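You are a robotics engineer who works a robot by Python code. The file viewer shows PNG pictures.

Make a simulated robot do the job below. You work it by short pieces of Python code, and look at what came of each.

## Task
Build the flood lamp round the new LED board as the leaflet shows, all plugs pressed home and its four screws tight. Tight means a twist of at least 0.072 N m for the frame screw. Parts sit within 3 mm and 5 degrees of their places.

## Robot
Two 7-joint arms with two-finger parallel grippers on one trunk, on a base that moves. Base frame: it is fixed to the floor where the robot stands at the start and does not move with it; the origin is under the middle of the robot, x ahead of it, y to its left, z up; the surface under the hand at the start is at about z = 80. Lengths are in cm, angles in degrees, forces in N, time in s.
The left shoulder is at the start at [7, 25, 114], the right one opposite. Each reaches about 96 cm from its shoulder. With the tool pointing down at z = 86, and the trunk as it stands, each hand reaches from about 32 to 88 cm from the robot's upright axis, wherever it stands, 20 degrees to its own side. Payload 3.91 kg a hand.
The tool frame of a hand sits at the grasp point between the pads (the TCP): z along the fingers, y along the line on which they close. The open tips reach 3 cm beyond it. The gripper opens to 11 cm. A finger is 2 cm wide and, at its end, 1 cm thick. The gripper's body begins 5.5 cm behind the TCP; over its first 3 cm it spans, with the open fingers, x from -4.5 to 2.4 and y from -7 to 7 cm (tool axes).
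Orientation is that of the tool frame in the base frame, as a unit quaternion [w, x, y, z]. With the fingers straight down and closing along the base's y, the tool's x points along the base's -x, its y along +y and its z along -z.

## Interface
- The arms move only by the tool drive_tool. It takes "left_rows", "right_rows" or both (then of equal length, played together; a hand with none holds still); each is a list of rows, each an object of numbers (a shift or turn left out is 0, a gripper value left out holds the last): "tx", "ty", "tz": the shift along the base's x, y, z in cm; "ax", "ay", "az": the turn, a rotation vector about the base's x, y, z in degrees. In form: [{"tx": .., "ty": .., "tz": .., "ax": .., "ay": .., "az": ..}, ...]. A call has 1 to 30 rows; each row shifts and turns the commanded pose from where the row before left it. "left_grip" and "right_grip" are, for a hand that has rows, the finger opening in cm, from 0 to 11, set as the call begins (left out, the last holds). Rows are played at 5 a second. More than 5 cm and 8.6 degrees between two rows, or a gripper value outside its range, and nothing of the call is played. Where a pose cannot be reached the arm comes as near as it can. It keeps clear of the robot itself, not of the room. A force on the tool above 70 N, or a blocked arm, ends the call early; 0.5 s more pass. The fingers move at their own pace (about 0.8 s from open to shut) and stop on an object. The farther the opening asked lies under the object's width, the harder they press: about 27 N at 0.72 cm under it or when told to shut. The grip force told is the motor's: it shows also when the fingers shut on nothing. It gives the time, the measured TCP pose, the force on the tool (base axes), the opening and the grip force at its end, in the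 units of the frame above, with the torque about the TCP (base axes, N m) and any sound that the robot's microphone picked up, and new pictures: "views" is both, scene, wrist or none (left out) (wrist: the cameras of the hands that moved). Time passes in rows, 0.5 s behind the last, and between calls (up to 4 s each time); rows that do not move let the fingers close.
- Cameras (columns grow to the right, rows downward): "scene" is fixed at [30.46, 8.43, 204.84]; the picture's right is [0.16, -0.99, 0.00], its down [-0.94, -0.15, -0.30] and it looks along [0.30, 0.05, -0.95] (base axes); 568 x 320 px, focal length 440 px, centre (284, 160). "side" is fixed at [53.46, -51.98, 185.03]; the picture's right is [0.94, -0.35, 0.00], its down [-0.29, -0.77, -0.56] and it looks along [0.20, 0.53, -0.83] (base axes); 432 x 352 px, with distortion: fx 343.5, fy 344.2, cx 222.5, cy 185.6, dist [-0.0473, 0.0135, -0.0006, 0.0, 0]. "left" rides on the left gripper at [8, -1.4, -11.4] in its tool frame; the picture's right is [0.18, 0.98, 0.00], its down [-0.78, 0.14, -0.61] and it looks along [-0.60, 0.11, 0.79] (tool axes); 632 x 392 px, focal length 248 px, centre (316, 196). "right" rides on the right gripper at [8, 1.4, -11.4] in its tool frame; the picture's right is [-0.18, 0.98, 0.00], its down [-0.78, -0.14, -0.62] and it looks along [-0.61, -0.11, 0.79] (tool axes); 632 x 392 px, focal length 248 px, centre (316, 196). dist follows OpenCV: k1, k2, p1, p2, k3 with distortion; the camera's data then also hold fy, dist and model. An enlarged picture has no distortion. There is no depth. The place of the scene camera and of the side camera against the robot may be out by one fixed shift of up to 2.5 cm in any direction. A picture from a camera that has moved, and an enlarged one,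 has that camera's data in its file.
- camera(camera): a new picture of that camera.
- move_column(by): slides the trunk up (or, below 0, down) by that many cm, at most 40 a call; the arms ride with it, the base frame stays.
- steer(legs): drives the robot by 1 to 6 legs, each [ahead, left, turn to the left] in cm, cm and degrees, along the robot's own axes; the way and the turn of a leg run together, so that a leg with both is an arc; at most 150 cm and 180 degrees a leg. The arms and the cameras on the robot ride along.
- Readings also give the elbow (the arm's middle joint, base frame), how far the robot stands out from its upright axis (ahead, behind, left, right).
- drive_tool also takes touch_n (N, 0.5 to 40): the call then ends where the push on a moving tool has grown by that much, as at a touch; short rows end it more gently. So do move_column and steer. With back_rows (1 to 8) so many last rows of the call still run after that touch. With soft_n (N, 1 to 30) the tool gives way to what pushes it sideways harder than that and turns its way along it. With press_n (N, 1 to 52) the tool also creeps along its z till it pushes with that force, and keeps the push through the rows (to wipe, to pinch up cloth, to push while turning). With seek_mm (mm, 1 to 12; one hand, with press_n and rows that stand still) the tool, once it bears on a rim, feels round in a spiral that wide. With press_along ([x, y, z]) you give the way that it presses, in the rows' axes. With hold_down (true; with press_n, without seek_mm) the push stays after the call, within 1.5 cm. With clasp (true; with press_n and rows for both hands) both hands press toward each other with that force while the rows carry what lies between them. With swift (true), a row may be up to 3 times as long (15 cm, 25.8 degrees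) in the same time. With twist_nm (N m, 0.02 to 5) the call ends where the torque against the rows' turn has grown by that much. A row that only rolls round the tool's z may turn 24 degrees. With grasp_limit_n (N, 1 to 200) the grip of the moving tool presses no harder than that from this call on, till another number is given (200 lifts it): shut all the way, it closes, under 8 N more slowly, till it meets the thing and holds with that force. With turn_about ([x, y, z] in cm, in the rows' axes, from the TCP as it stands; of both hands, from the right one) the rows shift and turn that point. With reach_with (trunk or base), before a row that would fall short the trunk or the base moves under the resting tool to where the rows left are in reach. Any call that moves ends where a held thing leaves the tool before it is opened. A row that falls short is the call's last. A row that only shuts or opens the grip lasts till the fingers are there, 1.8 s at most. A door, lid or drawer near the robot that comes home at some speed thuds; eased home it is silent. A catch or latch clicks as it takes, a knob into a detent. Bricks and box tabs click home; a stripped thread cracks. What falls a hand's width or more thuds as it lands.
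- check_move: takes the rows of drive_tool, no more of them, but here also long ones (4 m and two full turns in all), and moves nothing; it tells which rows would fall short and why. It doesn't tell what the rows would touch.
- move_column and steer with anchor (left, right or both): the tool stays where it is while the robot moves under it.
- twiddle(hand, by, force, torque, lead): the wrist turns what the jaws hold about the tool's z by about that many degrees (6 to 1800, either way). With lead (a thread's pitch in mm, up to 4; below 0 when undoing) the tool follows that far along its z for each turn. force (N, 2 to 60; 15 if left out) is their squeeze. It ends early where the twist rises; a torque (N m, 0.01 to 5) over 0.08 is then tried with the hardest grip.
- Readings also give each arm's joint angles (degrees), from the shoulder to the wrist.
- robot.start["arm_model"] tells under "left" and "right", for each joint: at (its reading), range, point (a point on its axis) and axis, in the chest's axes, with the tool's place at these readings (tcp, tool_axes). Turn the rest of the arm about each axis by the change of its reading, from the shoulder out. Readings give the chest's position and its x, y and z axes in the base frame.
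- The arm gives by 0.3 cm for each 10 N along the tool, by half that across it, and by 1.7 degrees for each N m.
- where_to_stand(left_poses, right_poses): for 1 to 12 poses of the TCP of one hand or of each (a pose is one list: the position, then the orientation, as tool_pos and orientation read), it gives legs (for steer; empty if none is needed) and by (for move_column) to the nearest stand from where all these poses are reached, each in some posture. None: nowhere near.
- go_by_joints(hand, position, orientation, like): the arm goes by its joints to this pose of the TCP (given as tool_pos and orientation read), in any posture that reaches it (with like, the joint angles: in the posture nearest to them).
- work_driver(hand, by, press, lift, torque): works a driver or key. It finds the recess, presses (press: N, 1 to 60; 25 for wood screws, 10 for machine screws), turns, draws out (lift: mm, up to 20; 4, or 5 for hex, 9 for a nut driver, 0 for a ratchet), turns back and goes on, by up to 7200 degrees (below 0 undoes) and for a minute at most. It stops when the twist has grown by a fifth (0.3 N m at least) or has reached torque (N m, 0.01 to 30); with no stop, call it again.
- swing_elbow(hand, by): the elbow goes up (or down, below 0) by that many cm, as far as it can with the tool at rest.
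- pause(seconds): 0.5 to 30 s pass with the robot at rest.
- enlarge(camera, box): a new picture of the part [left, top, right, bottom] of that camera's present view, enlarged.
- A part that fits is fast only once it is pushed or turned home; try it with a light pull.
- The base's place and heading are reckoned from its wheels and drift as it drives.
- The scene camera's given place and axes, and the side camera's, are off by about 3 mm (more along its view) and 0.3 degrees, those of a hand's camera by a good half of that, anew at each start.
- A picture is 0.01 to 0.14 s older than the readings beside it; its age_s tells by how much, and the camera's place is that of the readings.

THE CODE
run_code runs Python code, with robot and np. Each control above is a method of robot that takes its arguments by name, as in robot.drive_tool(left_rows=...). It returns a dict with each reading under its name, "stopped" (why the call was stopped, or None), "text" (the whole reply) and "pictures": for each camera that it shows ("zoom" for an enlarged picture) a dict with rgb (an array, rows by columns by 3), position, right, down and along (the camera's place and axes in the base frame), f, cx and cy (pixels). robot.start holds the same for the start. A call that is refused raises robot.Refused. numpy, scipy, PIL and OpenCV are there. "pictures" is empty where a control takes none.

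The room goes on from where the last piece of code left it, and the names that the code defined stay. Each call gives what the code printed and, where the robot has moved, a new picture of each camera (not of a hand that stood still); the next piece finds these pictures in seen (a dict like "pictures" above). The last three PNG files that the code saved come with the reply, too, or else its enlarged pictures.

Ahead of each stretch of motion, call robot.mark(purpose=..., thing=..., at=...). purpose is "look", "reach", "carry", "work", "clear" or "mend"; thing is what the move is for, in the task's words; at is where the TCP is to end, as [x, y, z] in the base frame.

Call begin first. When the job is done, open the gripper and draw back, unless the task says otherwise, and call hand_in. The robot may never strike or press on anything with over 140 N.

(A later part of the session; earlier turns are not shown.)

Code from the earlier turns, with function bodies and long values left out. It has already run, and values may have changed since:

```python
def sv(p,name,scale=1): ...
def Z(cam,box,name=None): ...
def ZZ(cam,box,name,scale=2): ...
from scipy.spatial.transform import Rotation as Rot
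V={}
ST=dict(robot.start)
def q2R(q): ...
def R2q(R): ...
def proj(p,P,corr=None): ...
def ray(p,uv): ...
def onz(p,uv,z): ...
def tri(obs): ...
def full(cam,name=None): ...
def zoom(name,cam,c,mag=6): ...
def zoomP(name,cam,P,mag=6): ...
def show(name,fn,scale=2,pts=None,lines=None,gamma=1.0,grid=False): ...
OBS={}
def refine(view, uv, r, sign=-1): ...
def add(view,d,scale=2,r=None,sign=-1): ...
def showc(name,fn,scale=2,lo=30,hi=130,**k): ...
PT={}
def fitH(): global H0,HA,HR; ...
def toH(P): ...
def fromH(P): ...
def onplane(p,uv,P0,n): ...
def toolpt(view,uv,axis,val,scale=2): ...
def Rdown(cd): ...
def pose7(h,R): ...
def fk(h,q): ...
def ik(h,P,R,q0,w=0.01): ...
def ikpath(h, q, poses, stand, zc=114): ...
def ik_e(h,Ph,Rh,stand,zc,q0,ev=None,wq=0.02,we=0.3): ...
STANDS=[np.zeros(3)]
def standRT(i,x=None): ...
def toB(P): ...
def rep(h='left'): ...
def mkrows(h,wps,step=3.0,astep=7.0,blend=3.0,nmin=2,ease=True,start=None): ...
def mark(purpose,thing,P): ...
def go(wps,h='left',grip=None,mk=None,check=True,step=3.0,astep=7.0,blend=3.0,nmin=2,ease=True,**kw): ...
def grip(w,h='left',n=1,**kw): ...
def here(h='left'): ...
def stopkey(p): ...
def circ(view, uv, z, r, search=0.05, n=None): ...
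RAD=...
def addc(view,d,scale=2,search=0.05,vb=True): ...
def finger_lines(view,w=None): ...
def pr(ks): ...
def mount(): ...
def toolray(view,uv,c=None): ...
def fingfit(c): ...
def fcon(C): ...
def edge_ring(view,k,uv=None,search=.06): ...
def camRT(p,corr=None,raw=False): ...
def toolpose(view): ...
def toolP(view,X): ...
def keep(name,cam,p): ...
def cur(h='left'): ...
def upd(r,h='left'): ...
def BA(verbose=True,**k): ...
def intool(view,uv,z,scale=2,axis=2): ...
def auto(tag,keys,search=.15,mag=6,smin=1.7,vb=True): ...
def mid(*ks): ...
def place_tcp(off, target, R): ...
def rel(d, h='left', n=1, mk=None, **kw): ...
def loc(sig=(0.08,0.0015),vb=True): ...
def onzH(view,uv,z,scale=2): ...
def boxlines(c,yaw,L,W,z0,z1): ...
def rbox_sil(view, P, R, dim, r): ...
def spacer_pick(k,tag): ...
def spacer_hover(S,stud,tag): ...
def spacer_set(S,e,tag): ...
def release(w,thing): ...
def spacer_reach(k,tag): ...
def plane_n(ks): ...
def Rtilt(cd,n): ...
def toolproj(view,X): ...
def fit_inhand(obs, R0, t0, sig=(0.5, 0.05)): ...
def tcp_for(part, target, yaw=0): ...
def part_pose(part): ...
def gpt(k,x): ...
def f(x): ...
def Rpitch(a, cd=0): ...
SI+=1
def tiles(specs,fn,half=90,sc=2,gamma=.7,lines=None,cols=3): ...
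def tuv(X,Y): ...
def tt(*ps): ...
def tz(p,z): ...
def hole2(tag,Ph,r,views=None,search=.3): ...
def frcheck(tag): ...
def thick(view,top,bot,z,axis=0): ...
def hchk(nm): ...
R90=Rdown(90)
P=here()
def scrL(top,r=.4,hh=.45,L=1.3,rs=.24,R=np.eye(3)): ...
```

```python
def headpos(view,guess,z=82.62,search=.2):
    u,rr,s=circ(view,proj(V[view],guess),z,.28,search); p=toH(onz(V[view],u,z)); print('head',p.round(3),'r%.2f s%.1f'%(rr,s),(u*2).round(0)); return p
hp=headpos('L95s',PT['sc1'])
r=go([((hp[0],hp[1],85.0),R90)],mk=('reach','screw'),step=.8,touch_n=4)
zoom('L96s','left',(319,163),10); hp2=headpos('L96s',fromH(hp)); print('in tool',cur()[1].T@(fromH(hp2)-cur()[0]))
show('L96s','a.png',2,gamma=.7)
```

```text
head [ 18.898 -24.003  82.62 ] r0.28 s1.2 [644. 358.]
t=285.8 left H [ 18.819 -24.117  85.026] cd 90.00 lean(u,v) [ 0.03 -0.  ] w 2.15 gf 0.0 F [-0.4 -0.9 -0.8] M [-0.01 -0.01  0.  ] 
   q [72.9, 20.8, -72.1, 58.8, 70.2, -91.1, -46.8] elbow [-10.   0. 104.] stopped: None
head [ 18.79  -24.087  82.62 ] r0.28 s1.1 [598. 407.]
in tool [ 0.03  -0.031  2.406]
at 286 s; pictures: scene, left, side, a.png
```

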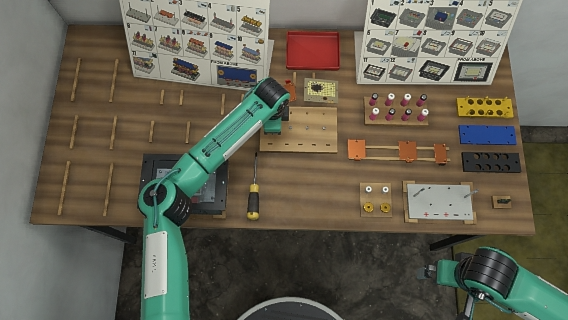

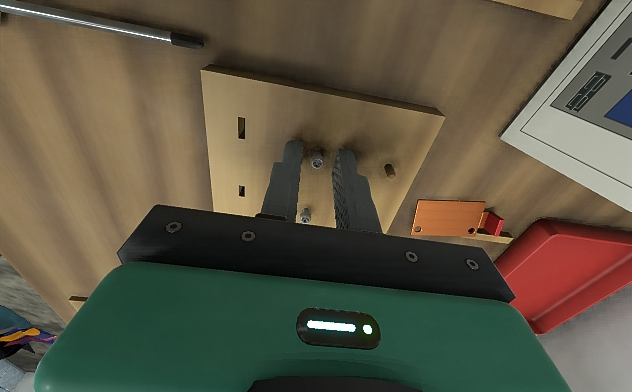

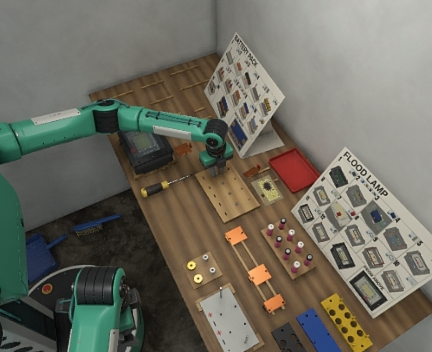

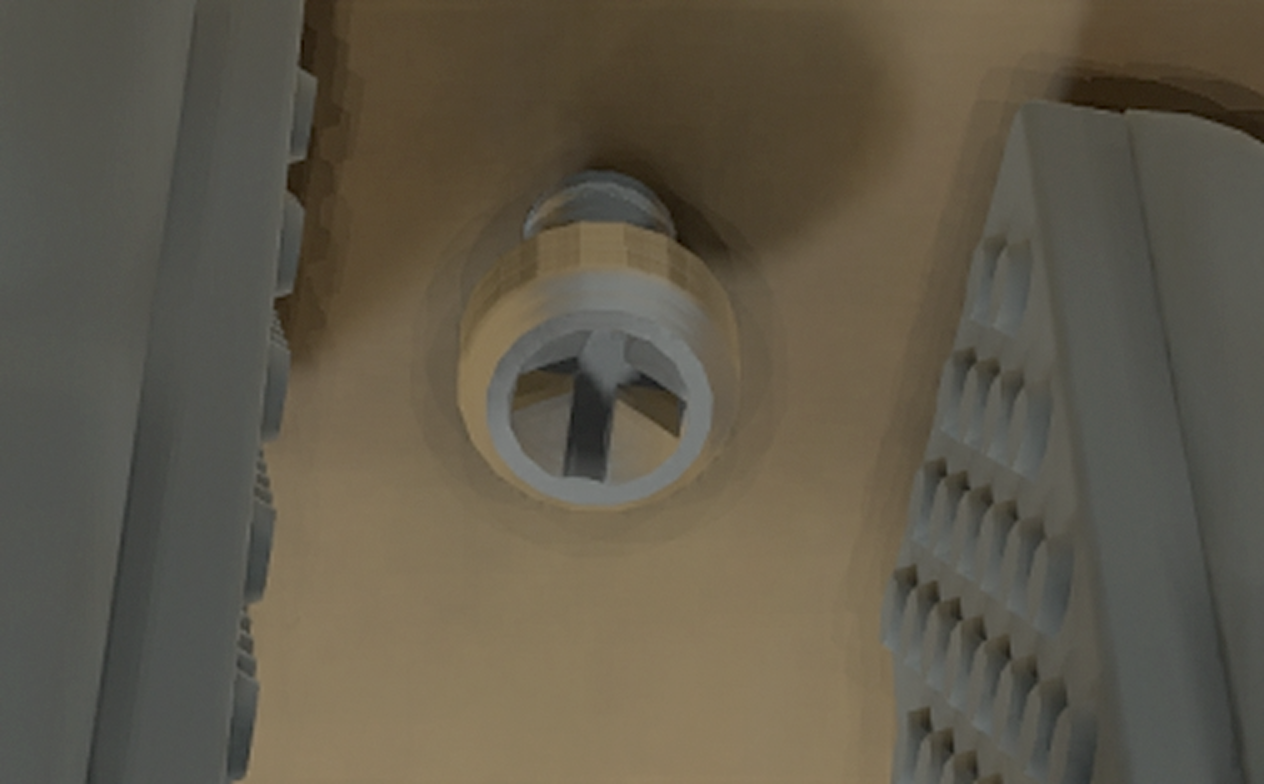

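```python
mark('reach','screw',cur()[0]); grip(0)
zoom('L97s','left',(319,163),10)
P=here(); o=toH(PT['oFR'])
r=go([(P+[0,0,4],R90),((14,-19,95.5),R90),((o[0],o[1],95.5),R90),((o[0],o[1],94.2),R90)],mk=('carry','screw'),step=2.2,blend=[1.5,3,1,1])
zoom('L98s','left',(319,155),8); show('L97s','a.png',2,gamma=.7); show('L98s','b.png',2,gamma=.7,pts=[PT['oFR']])
zoomP('D98','side',fromH((o[0],o[1],90)),14); show('D98','c.png',2.5,gamma=.6)
```

```text
extra: {'left_mean force': [0.24, -0.06, 0.16], 'right_mean force': [-0.14, 0.15, -0.09]}
t=286.6 left H [ 18.82  -24.112  85.026] cd 90.00 lean(u,v) [0.01 0.03] w 0.81 gf 27.0 F [-0.1  0.3  1.2] M [-0.05 -0.01 -0.03] 
   q [72.9, 20.7, -72.1, 58.7, 70.2, -91.1, -46.9] elbow [-10.  -0. 104.] stopped: None
t=289.9 left H [  5.613 -10.862  94.168] cd 89.91 lean(u,v) [-0.36 -0.01] w 0.81 gf 26.8 F [-0.  -0.3 -0.3] M [-0.02  0.02 -0.02] 
   q [71.1, 48.4, -64.9, 98.9, 79.3, -102.4, -35.6] elbow [-17.  18. 106.] stopped: None
at 290 s; pictures: scene, left, side, a.png, b.png, c.png
```

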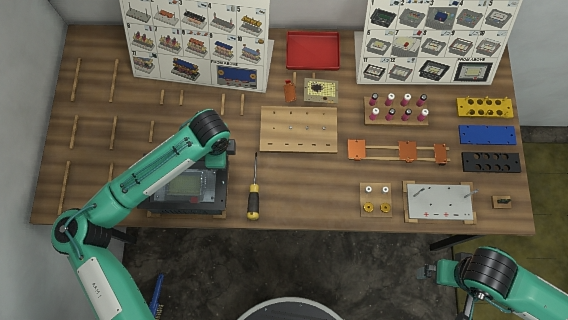

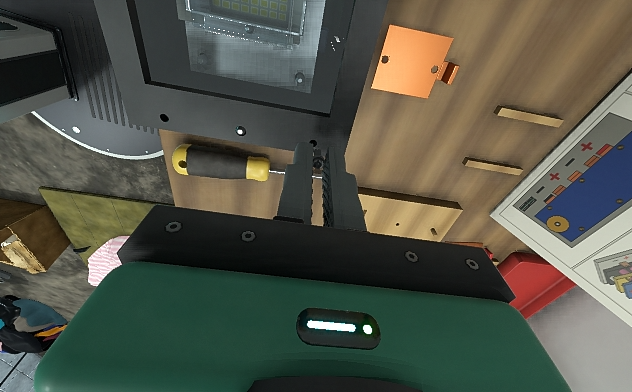

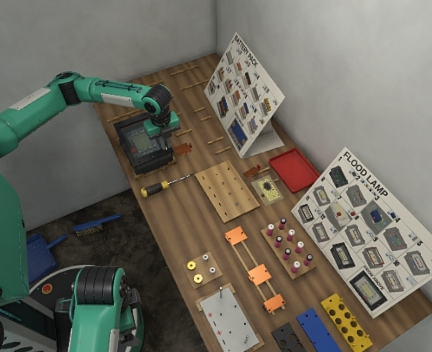

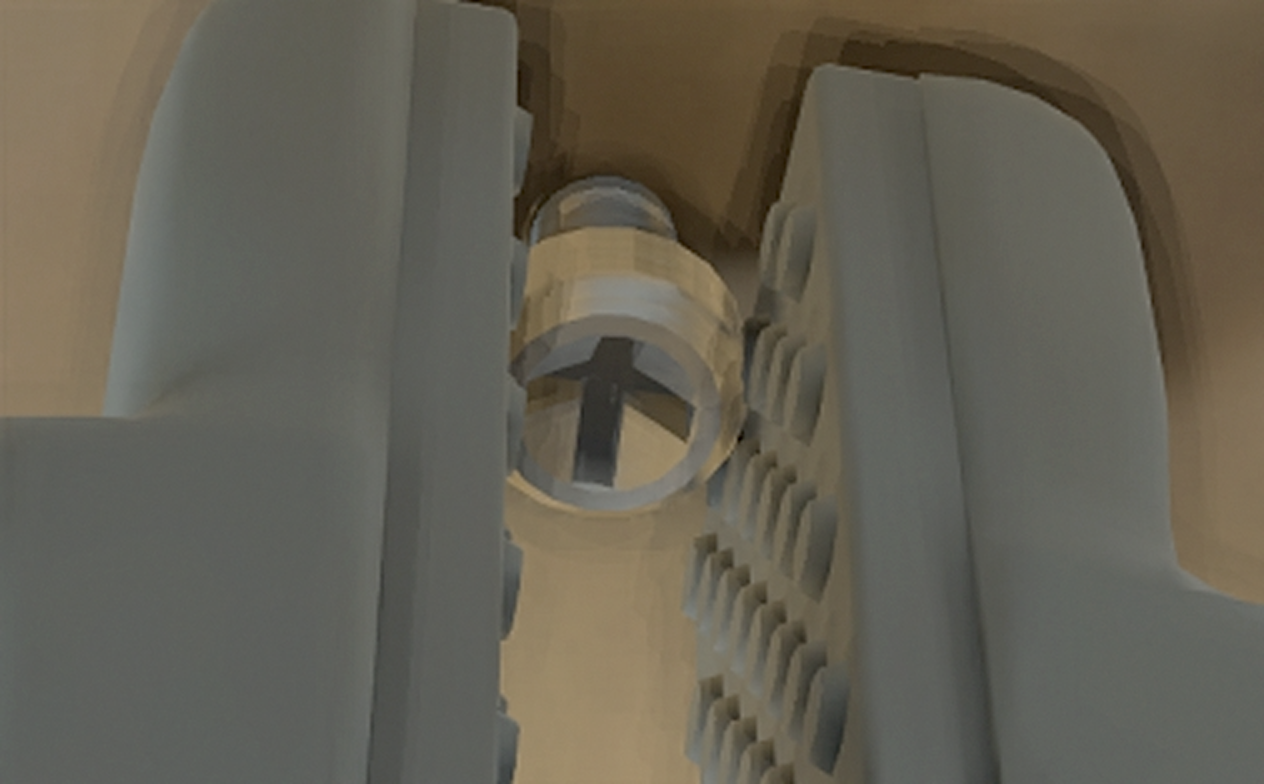

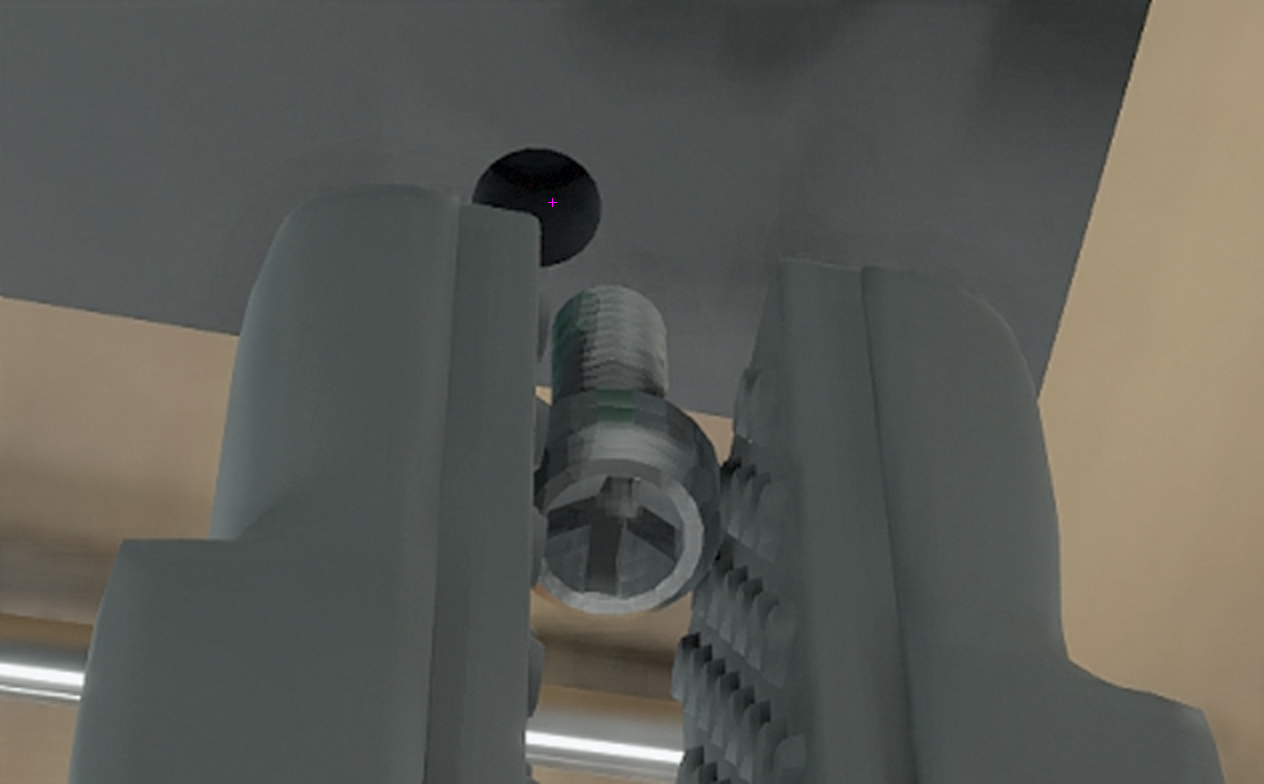

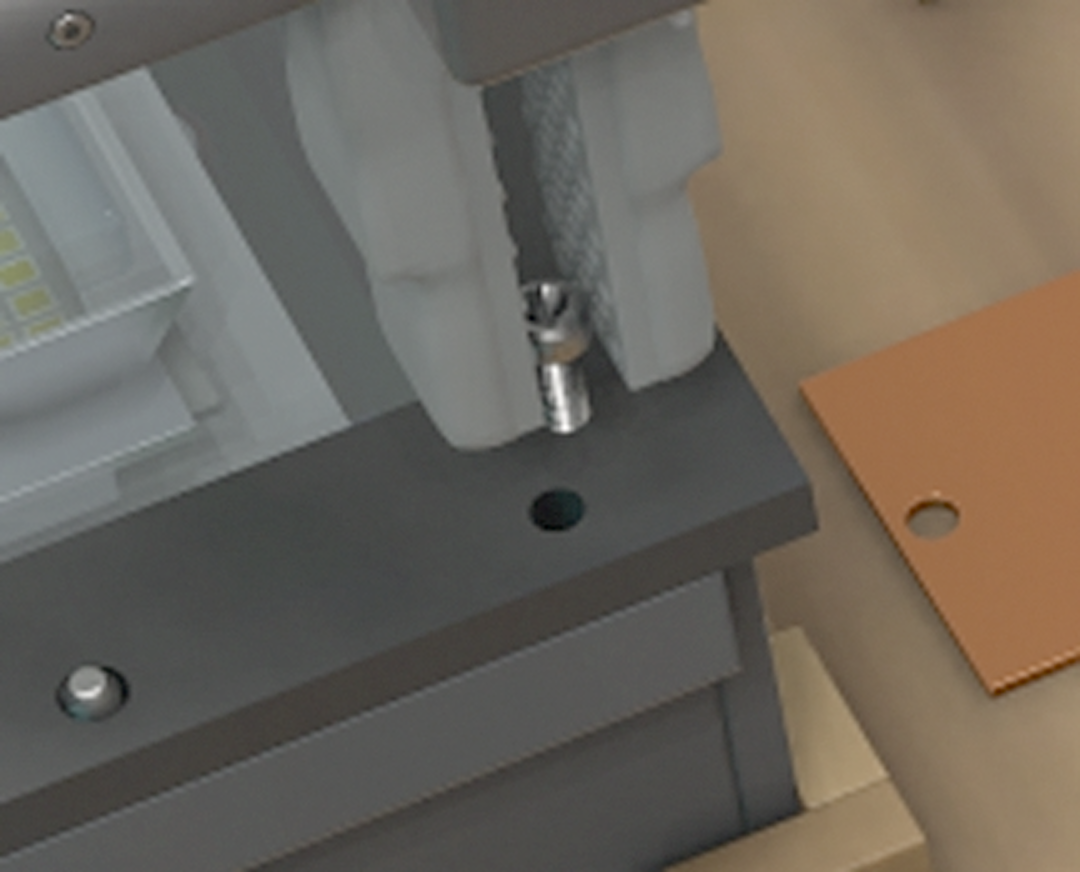

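```python
auto('L98','oNR',search=.15)
def circv(view,uv,z,r,search=.06):
    u,rr,s=circ(view,np.array(uv,float),z,r,search); return u
hL=circv('L98s',np.array((537,208))/2,88.79,.285,.03); hD=circv('D98',np.array((556,509))/2.5,88.79,.285)
print(hL*2,hD*2.5)
OBS['oFR']['L98s']=hL; loc()
res={}
for k,a,b in [('hole',hL*2,hD*2.5),('tip',(610,337),(567,414)),('head',(615,540),(553,304))]:
    P,e=tri([('L98s',np.array(a)/2),('D98',np.array(b)/2.5)]); res[k]=P; print(k,toH(P).round(3),e.round(3),'tool',(cur()[1].T@(P-cur()[0])).round(3))
print(toH(res['tip'])-toH(res['hole']),toH(res['head'])-toH(res['tip']))
print(np.linalg.norm(onzH('L98s',(553,337),90.1)-onzH('L98s',(667,345),90.1)))
```

```text
oNR -0.10,-0.03 r0.30 s3.4
[536.59  208.274] [557.105 510.614]
loc n 2 adj [ 0.059  0.022 -0.043] [ 0.01 -0.01  0.04] rms 0.17
hole [  5.317 -10.894  88.794] [0.005 0.005] tool [-0.05  -0.333  5.331]
tip [  5.648 -10.812  90.075] [0.004 0.004] tool [ 0.033 -0.009  4.048]
head [  5.704 -10.819  91.767] [0.025 0.025] tool [0.026 0.036 2.357]
[0.331 0.083 1.281] [ 0.056 -0.007  1.691]
0.4925728742651345
at 290 s; pictures: 1234_zoom.png
```

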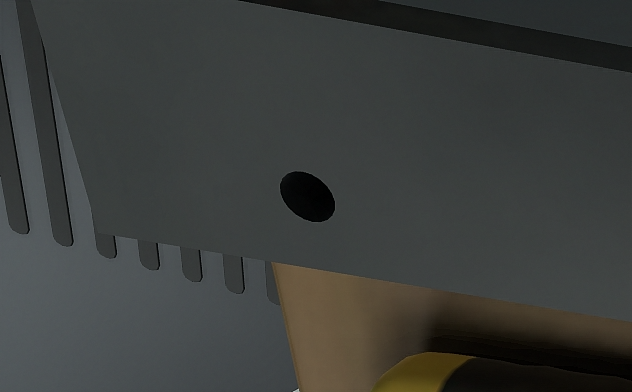

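```python
TIP=np.array([0.033,-0.009,4.05])
def scrview(tag,key,side=True):
    zoom('L'+tag,'left',(319,155),8)
    P,R=cur(); tip=P+R@TIP
    th=np.linspace(0,2*np.pi,25); e=np.c_[np.cos(th),np.sin(th),0*th]
    show('L'+tag,'a.png',2,gamma=.6,lines=[PT[key]+.285*e,tip+.245*e])
    if side:
        zoomP('D'+tag,'side',PT[key]+[0,0,.5],16); show('D'+tag,'b.png',2.5,gamma=.6)
    print('tip-hole',(toH(tip)-toH(PT[key])).round(3))
r=rel([(-0.331,-0.083,-0.4),(0,0,-0.65)],n=[2,3],mk=('carry','screw'))
auto('L99','oNR oFR',search=.15); loc(); scrview('99s','oFR')
```

```text
t=291.1 left H [  5.016 -10.925  93.089] cd 89.94 lean(u,v) [-0.31 -0.04] w 0.81 gf 26.7 F [ 0.4 -0.1 -0.5] M [-0.04 -0.01 -0.02] 
   q [70.0, 48.9, -65.1, 100.0, 78.7, -101.5, -35.0] elbow [-18.  18. 105.] stopped: None
oNR -0.08,-0.04 r0.29 s3.3; oFR(X) -0.09,-0.05 r0.30 s1.5
loc n 1 adj [ 0.045  0.024 -0.035] [ 0.01 -0.02  0.  ] rms 0.07
tip-hole [-0.283  0.02   0.213]
at 291 s; pictures: scene, left, side, a.png, b.png
```

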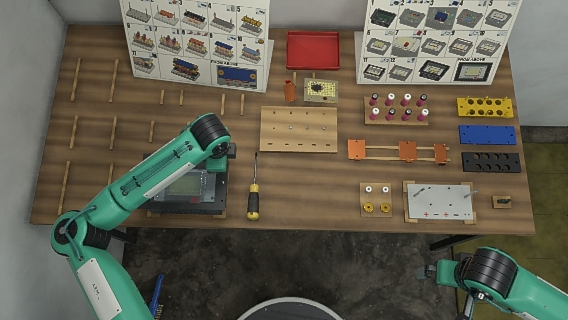

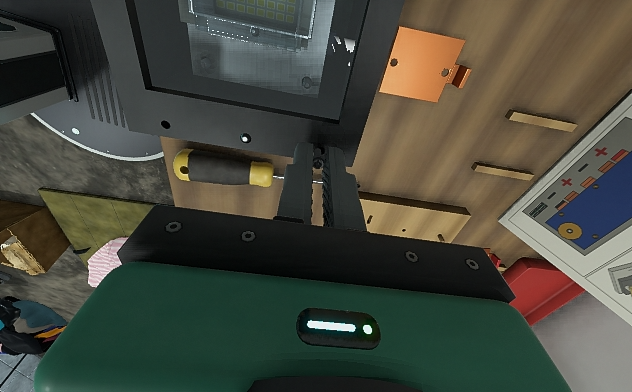

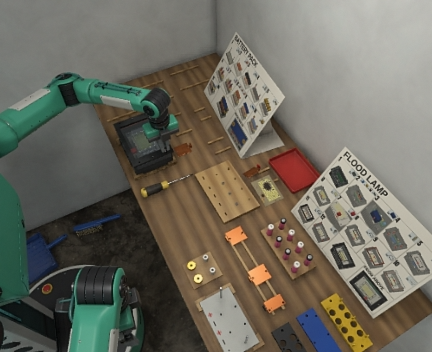

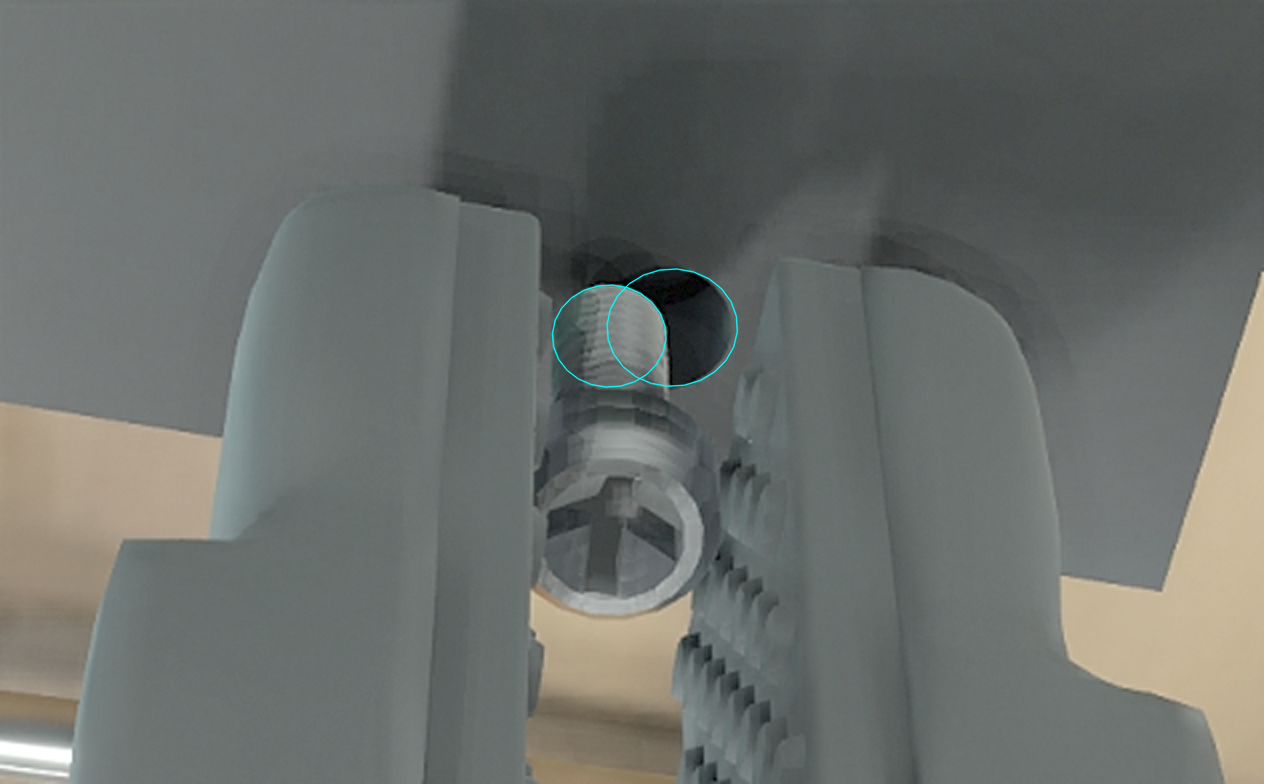

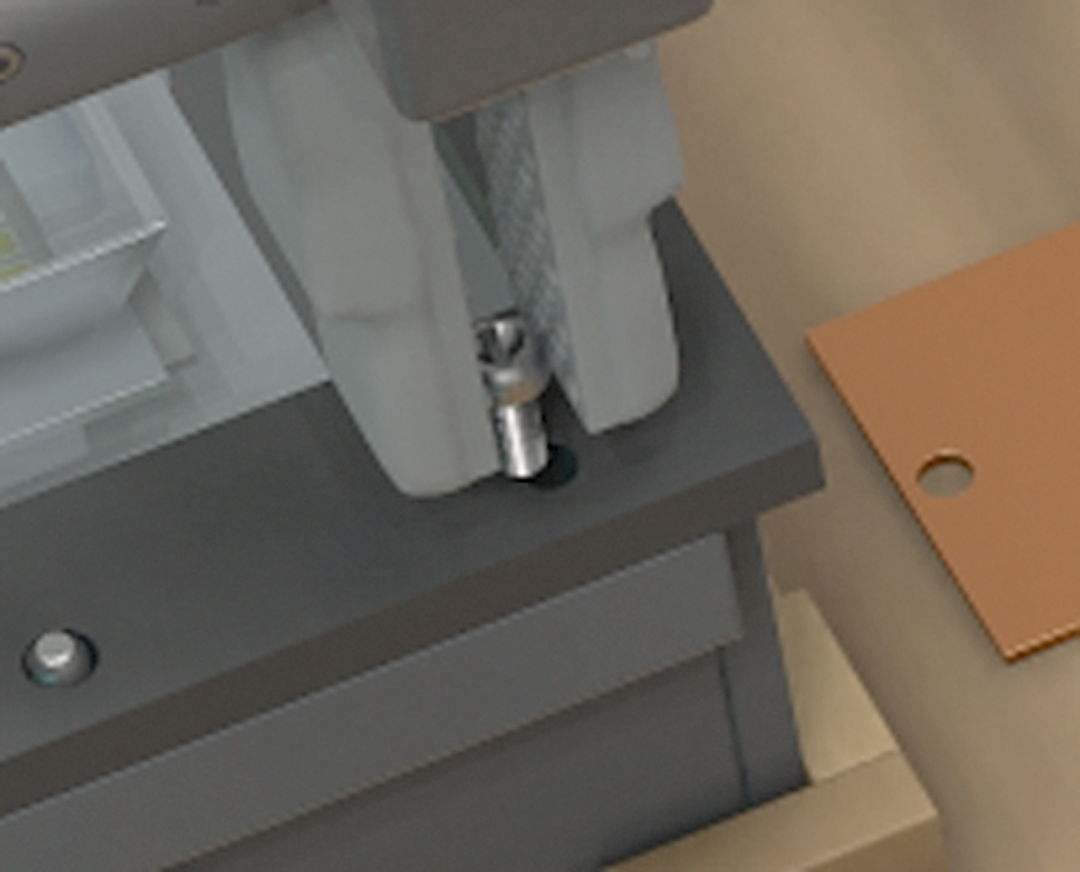

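```python
r=rel([(0.25,-0.02,0)],n=2,mk=('carry','screw'))
auto('L100','oNR',search=.15); loc(); scrview('100s','oFR')
```

```text
t=292.0 left H [  5.335 -10.916  93.027] cd 89.92 lean(u,v) [-0.34  0.  ] w 0.81 gf 26.8 F [-0.7  0.5 -0.2] M [-0.05 -0.01 -0.02] 
   q [70.1, 48.6, -65.1, 99.3, 78.6, -101.5, -35.4] elbow [-17.  17. 106.] stopped: None
oNR -0.10,-0.05 r0.29 s3.3
loc n 1 adj [ 0.057  0.027 -0.044] [ 0.02 -0.02  0.01] rms 0.08
tip-hole [0.048 0.034 0.142]
at 292 s; pictures: scene, left, side, a.png, b.png
```

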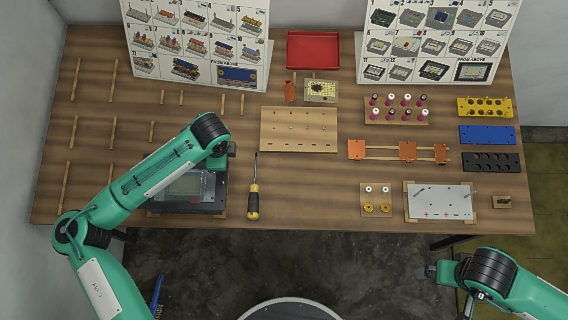

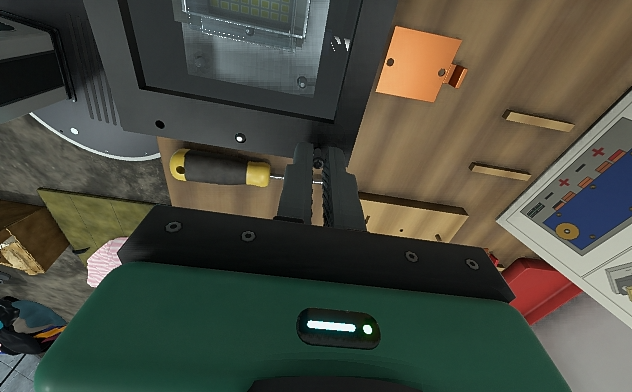

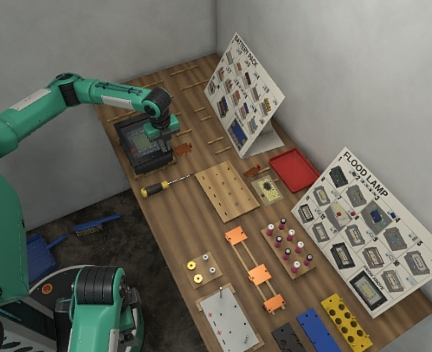

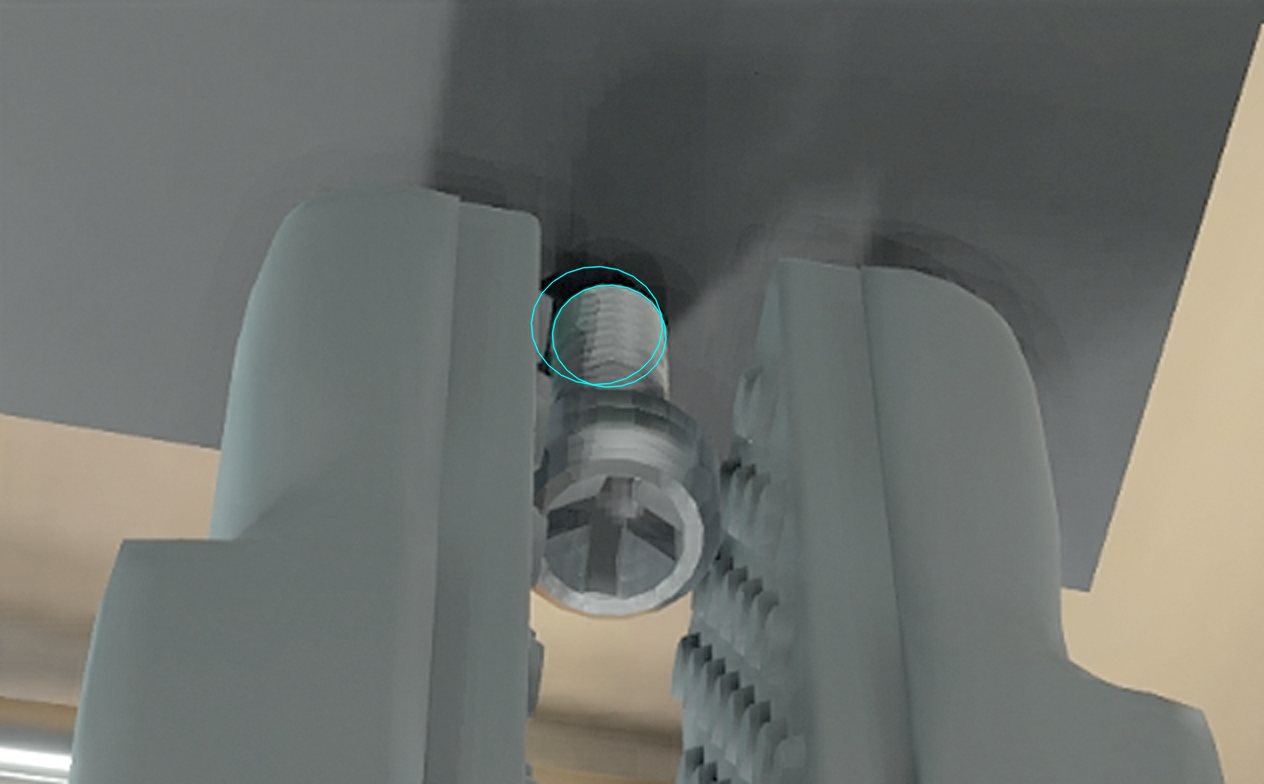

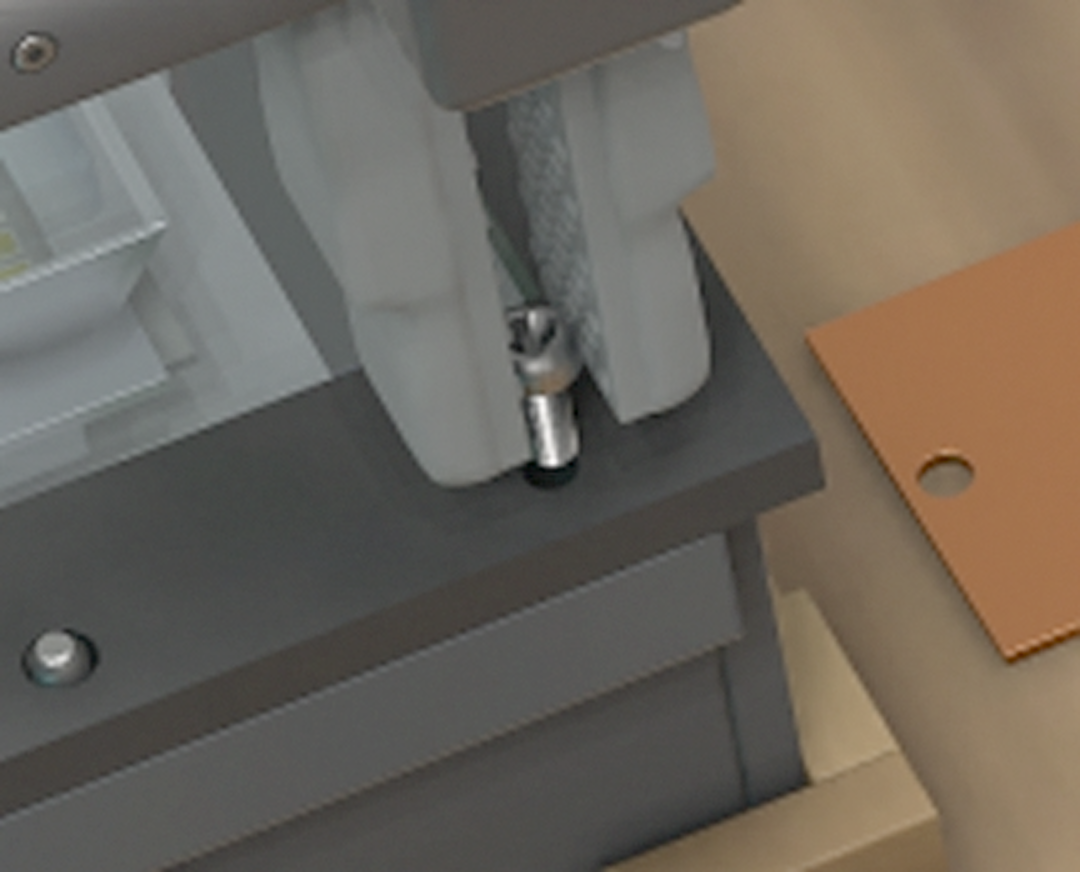

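```python
r=rel([(0,-0.015,-0.4),(0,0,-0.7)],n=[3,4],mk=('carry','screw'),touch_n=4)
auto('L101','oNR',search=.15); loc(); scrview('101s','oFR')
```

```text
t=293.5 left H [  5.334 -10.877  92.061] cd 89.92 lean(u,v) [-0.39 -0.06] w 0.81 gf 27.6 F [-2.8  0.2  2.1] M [-0.04  0.13  0.03] 
   q [69.2, 48.6, -65.4, 99.1, 78.0, -100.6, -35.7] elbow [-18.  18. 105.] stopped: None
oNR -0.07,-0.02 r0.29 s3.3
loc n 1 adj [ 0.045  0.006 -0.027] [ 0.01 -0.02  0.01] rms 0.05
tip-hole [ 0.027  0.048 -0.806]
at 294 s; pictures: scene, left, side, a.png, b.png
```

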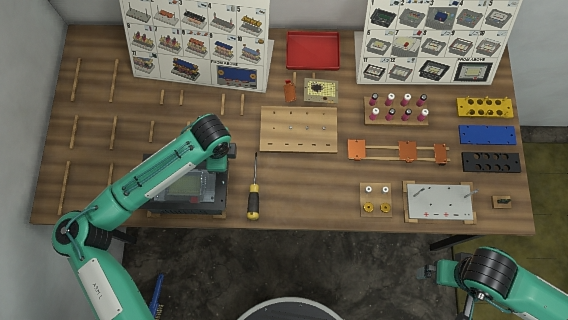

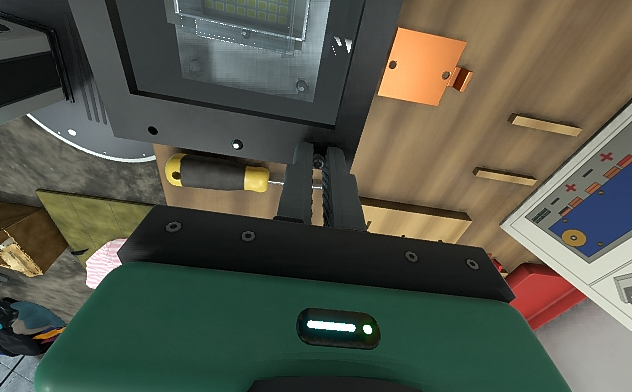

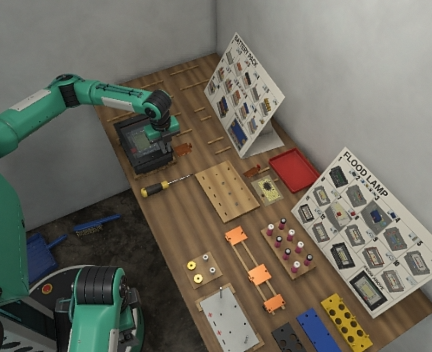

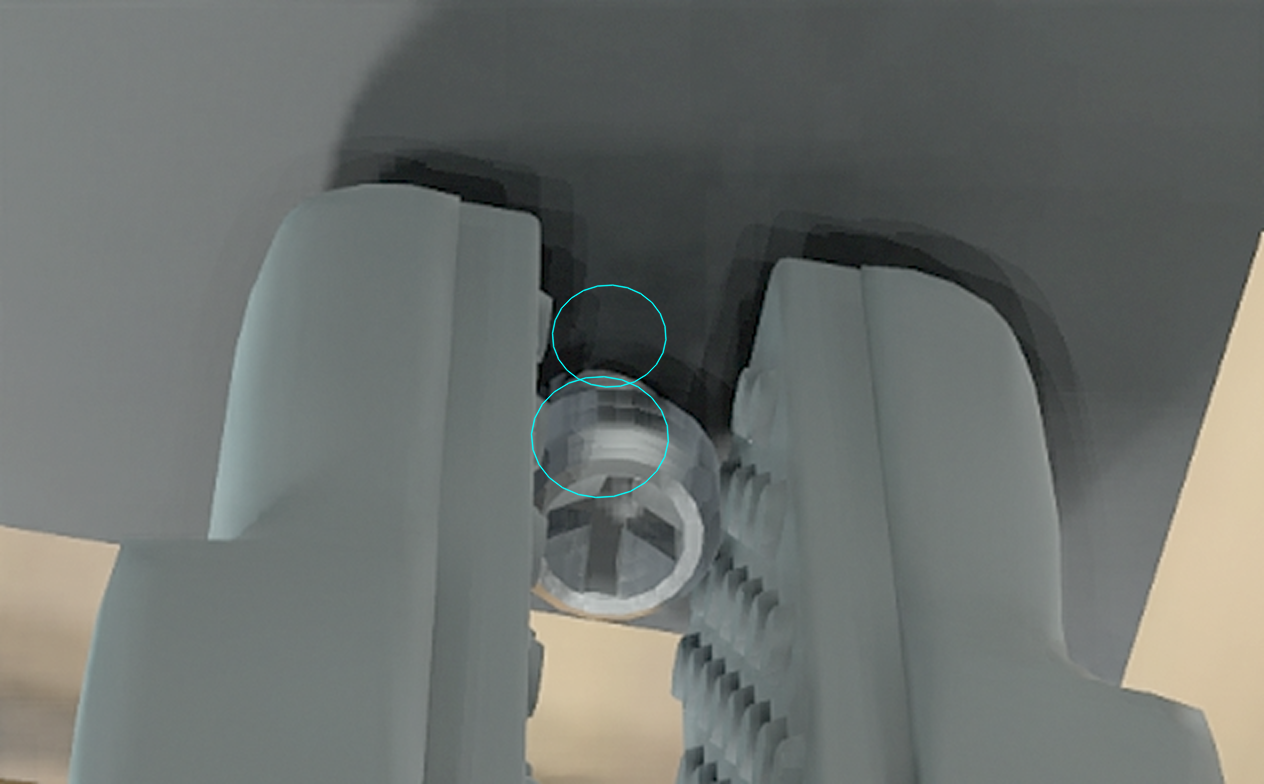

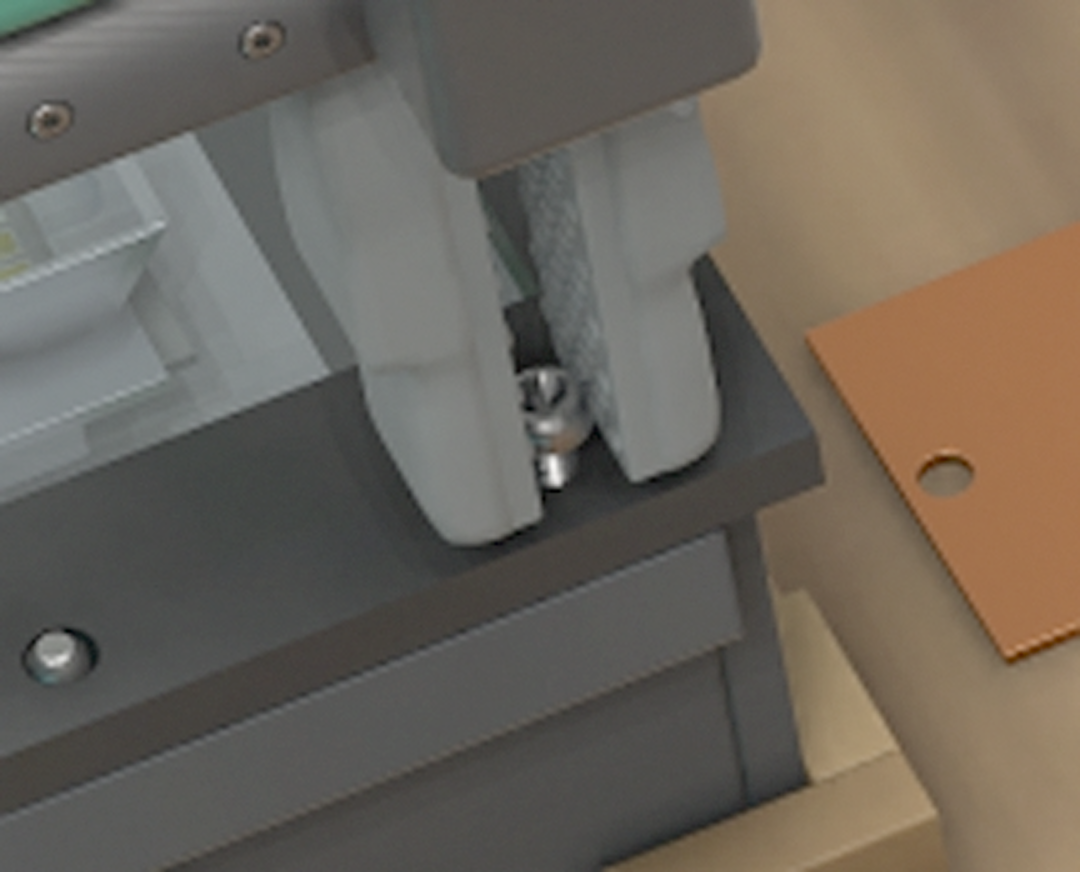

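```python
mark('work','screw',cur()[0]+[0,0,-.16])
r=robot.twiddle(hand='left',by=720,force=15,torque=0.06,lead=0.8); upd(r); print(r['text'][:300])
zoom('L102s','left',(319,155),8); show('L102s','a.png',2,gamma=.6)
zoomP('D102','side',PT['oFR']+[0,0,.5],16); show('D102','b.png',2.5,gamma=.6)
```

```text
extra: {'left_mean force': [-0.19, 0.03, 0.08], 'right_mean force': [0.18, 0.0, -0.05], 'fingers rolled': 720.0, 'strokes': 10}
t=357.6 left H [  5.128 -10.976  91.873] cd 154.84 lean(u,v) [ 0.06 -0.01] w 1.5 gf 0.1 F [-0.9 -0.2  0.3] M [-0.04  0.01  0.  ] 
   q [54.8, 41.8, -44.3, 99.9, 66.3, -112.5, 25.5] elbow [-18.  14.  98.] stopped: None
clock: 357.6
left_tool_pos: [62.94, 29.59, 91.87]
left_orientation: [0.0, 0.151, 0.988, 0.0]
left_wrist_force: [-0.9, -0.3, 0.3]
left_mean force: [-0.19, 0.03, 0.08]
left_moment: [-0.04, 0.0, 0.0]
left_grip_width: 1.5
left_grasp_force: 0.1
left_joint angles: [54.8, 41.8, -44.3, 99.9, 66.3, -112.5, 2
at 358 s; pictures: scene, left, side, a.png, b.png
```

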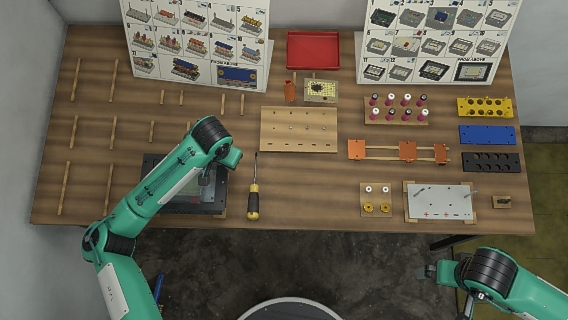

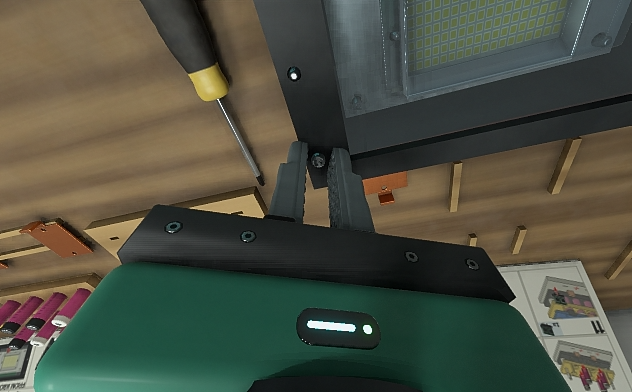

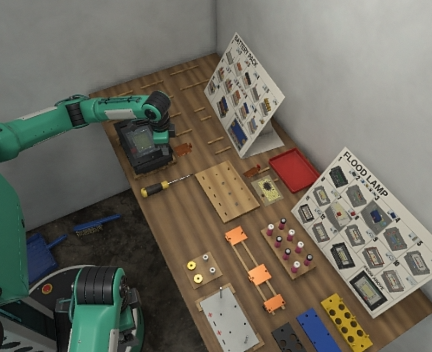

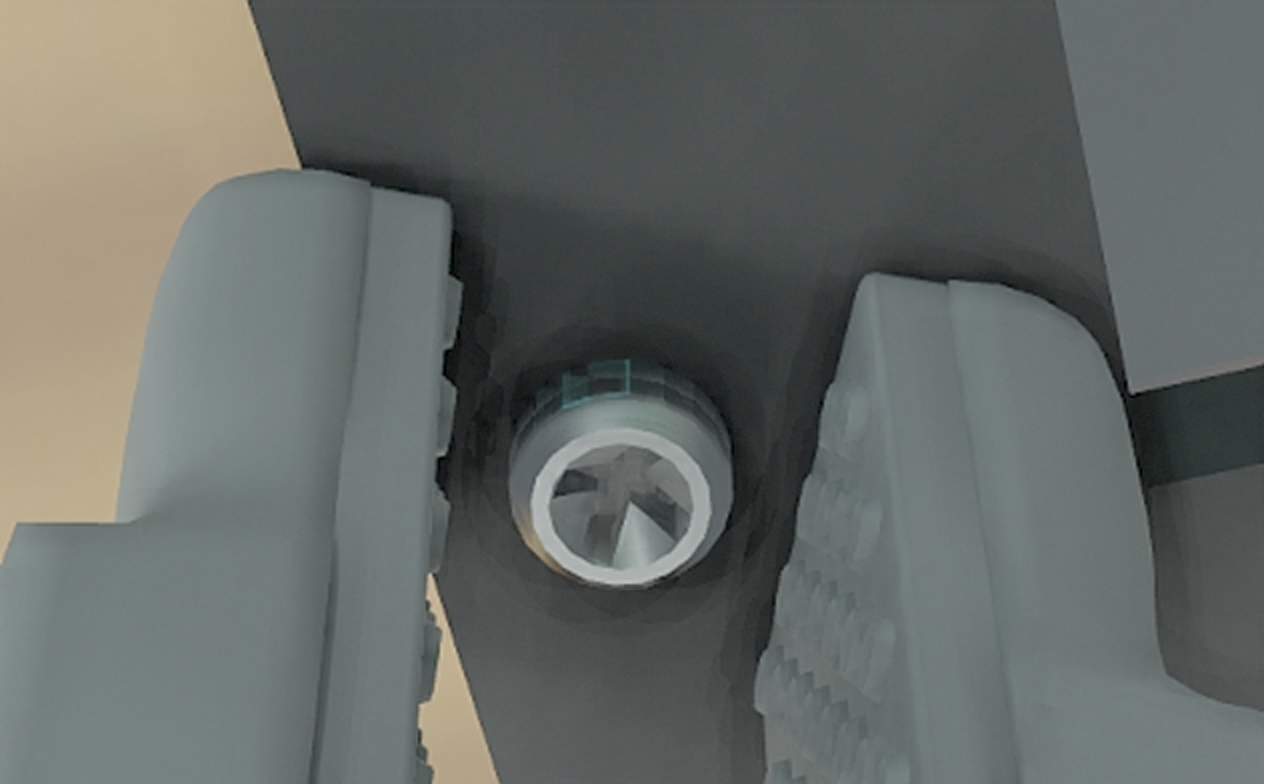

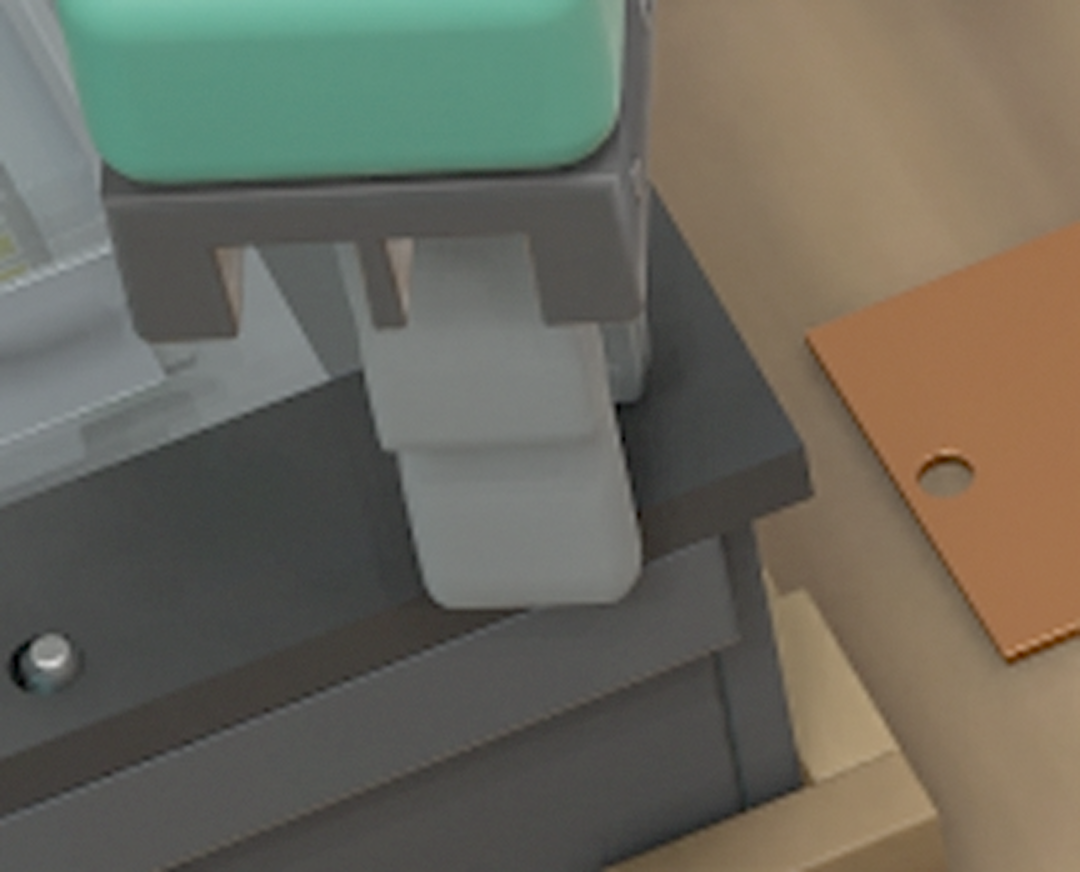

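```python
c=toH(standRT(SI)[0]@np.array(ST['chest position'])+standRT(SI)[1]); hd=ST['robot x, y, heading'][2]+np.degrees(STANDS[SI][2])-HA; print(c,hd)
STN=(c[0],c[1],hd); ZC=c[2]
def fkH(q):
    p,r,pts=fk('left',np.array(q,float)); Rs=Rot.from_euler('z',STN[2],degrees=True).as_matrix(); cc=np.array([STN[0],STN[1],ZC])
    return p@Rs.T+cc,Rs@r,np.array(pts)@Rs.T+cc
q=ST['left_joint angles']; print(fkH(q)[0],fkH(q)[2].round(1))
q1,e,el=ik_e('left',(5.1,-11,96),Rdown(155),STN,ZC,q); print(q1.round(0),e,el.round(0))
q2,e,el=ik_e('left',(18.9,-29,92),Rdown(90),STN,ZC,[77,16,-72,56,72,-95,-46]); print(q2.round(0),e,el.round(0))
for a in np.linspace(0,1,6): p,r,pts=fkH(q1+(q2-q1)*a); print(p.round(1),pts[3].round(0))
def pose7b(Ph,R):
    Rs,ts=standRT(SI); return [float(a) for a in toB(fromH(Ph))],[float(a) for a in R2q(Rs.T@R)]
```

```text
[-57.644 -31.142 114.19 ] -7.863658548485183
[  4.947 -11.068  92.42 ] [[-48.7 -14.9 114.3]
 [-47.7  -7.4 114.3]
 [-39.3  -0.5 109.1]
 [-18.4  14.5  97.8]
 [ -9.9   6.9 101.7]
 [  4.8 -11.  111.4]
 [  4.9 -11.  105.9]]
[  66.   46.  -55.   99.   76. -109.   29.] 0.0040768324665610214 [-17.  16. 103.]
[ 79.  15. -71.  55.  72. -96. -45.] 0.00024624543217129216 [ -8.  -4. 107.]
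[  5.1 -11.   96. ] [-17.  16. 103.]
[  8.6 -14.7  94.8] [-15.  13. 104.]
[ 11.7 -18.4  93.7] [-12.   9. 104.]
[ 14.4 -22.1  92.9] [-11.   4. 105.]
[ 16.8 -25.7  92.2] [ -9.   0. 106.]
[ 18.9 -29.   92. ] [ -8.  -4. 107.]
at 358 s; pictures: none, as the robot has not moved
```

```python
r=rel([(0,0,1.5),(0,0,3)],n=[2,2],mk=('clear','screw'))
mark('reach','screw',fromH((18.9,-29.05,92)))
p,o=pose7b((18.9,-29.05,92),R90)
r=robot.go_by_joints(hand='left',position=p,orientation=o,like=[float(a) for a in q2]); upd(r)
zoomP('S103','scene',fromH((0,-6,89)),6); show('S103','a.png',2,gamma=.6)
zoomP('D103','side',PT['oFR']+[0,0,.5],16); show('D103','b.png',2.5,gamma=.6)
```

```text
t=358.9 left H [  5.187 -11.023  96.376] cd 154.84 lean(u,v) [0.15 0.03] w 1.5 gf 0.0 F [-0.2  0.3  0.3] M [-0.03  0.    0.03] 
   q [65.8, 45.7, -53.8, 100.1, 75.7, -110.2, 29.2] elbow [-17.  16. 103.] stopped: None
t=361.0 left H [ 18.829 -29.172  92.026] cd 89.91 lean(u,v) [-0.37  0.04] w 1.5 gf 0.0 F [0.1 0.1 0.4] M [ 0.   -0.04  0.  ] 
   q [78.5, 15.0, -69.4, 56.1, 70.9, -98.1, -44.4] elbow [ -8.  -4. 107.] stopped: None
at 361 s; pictures: scene, left, side, a.png, b.png
```

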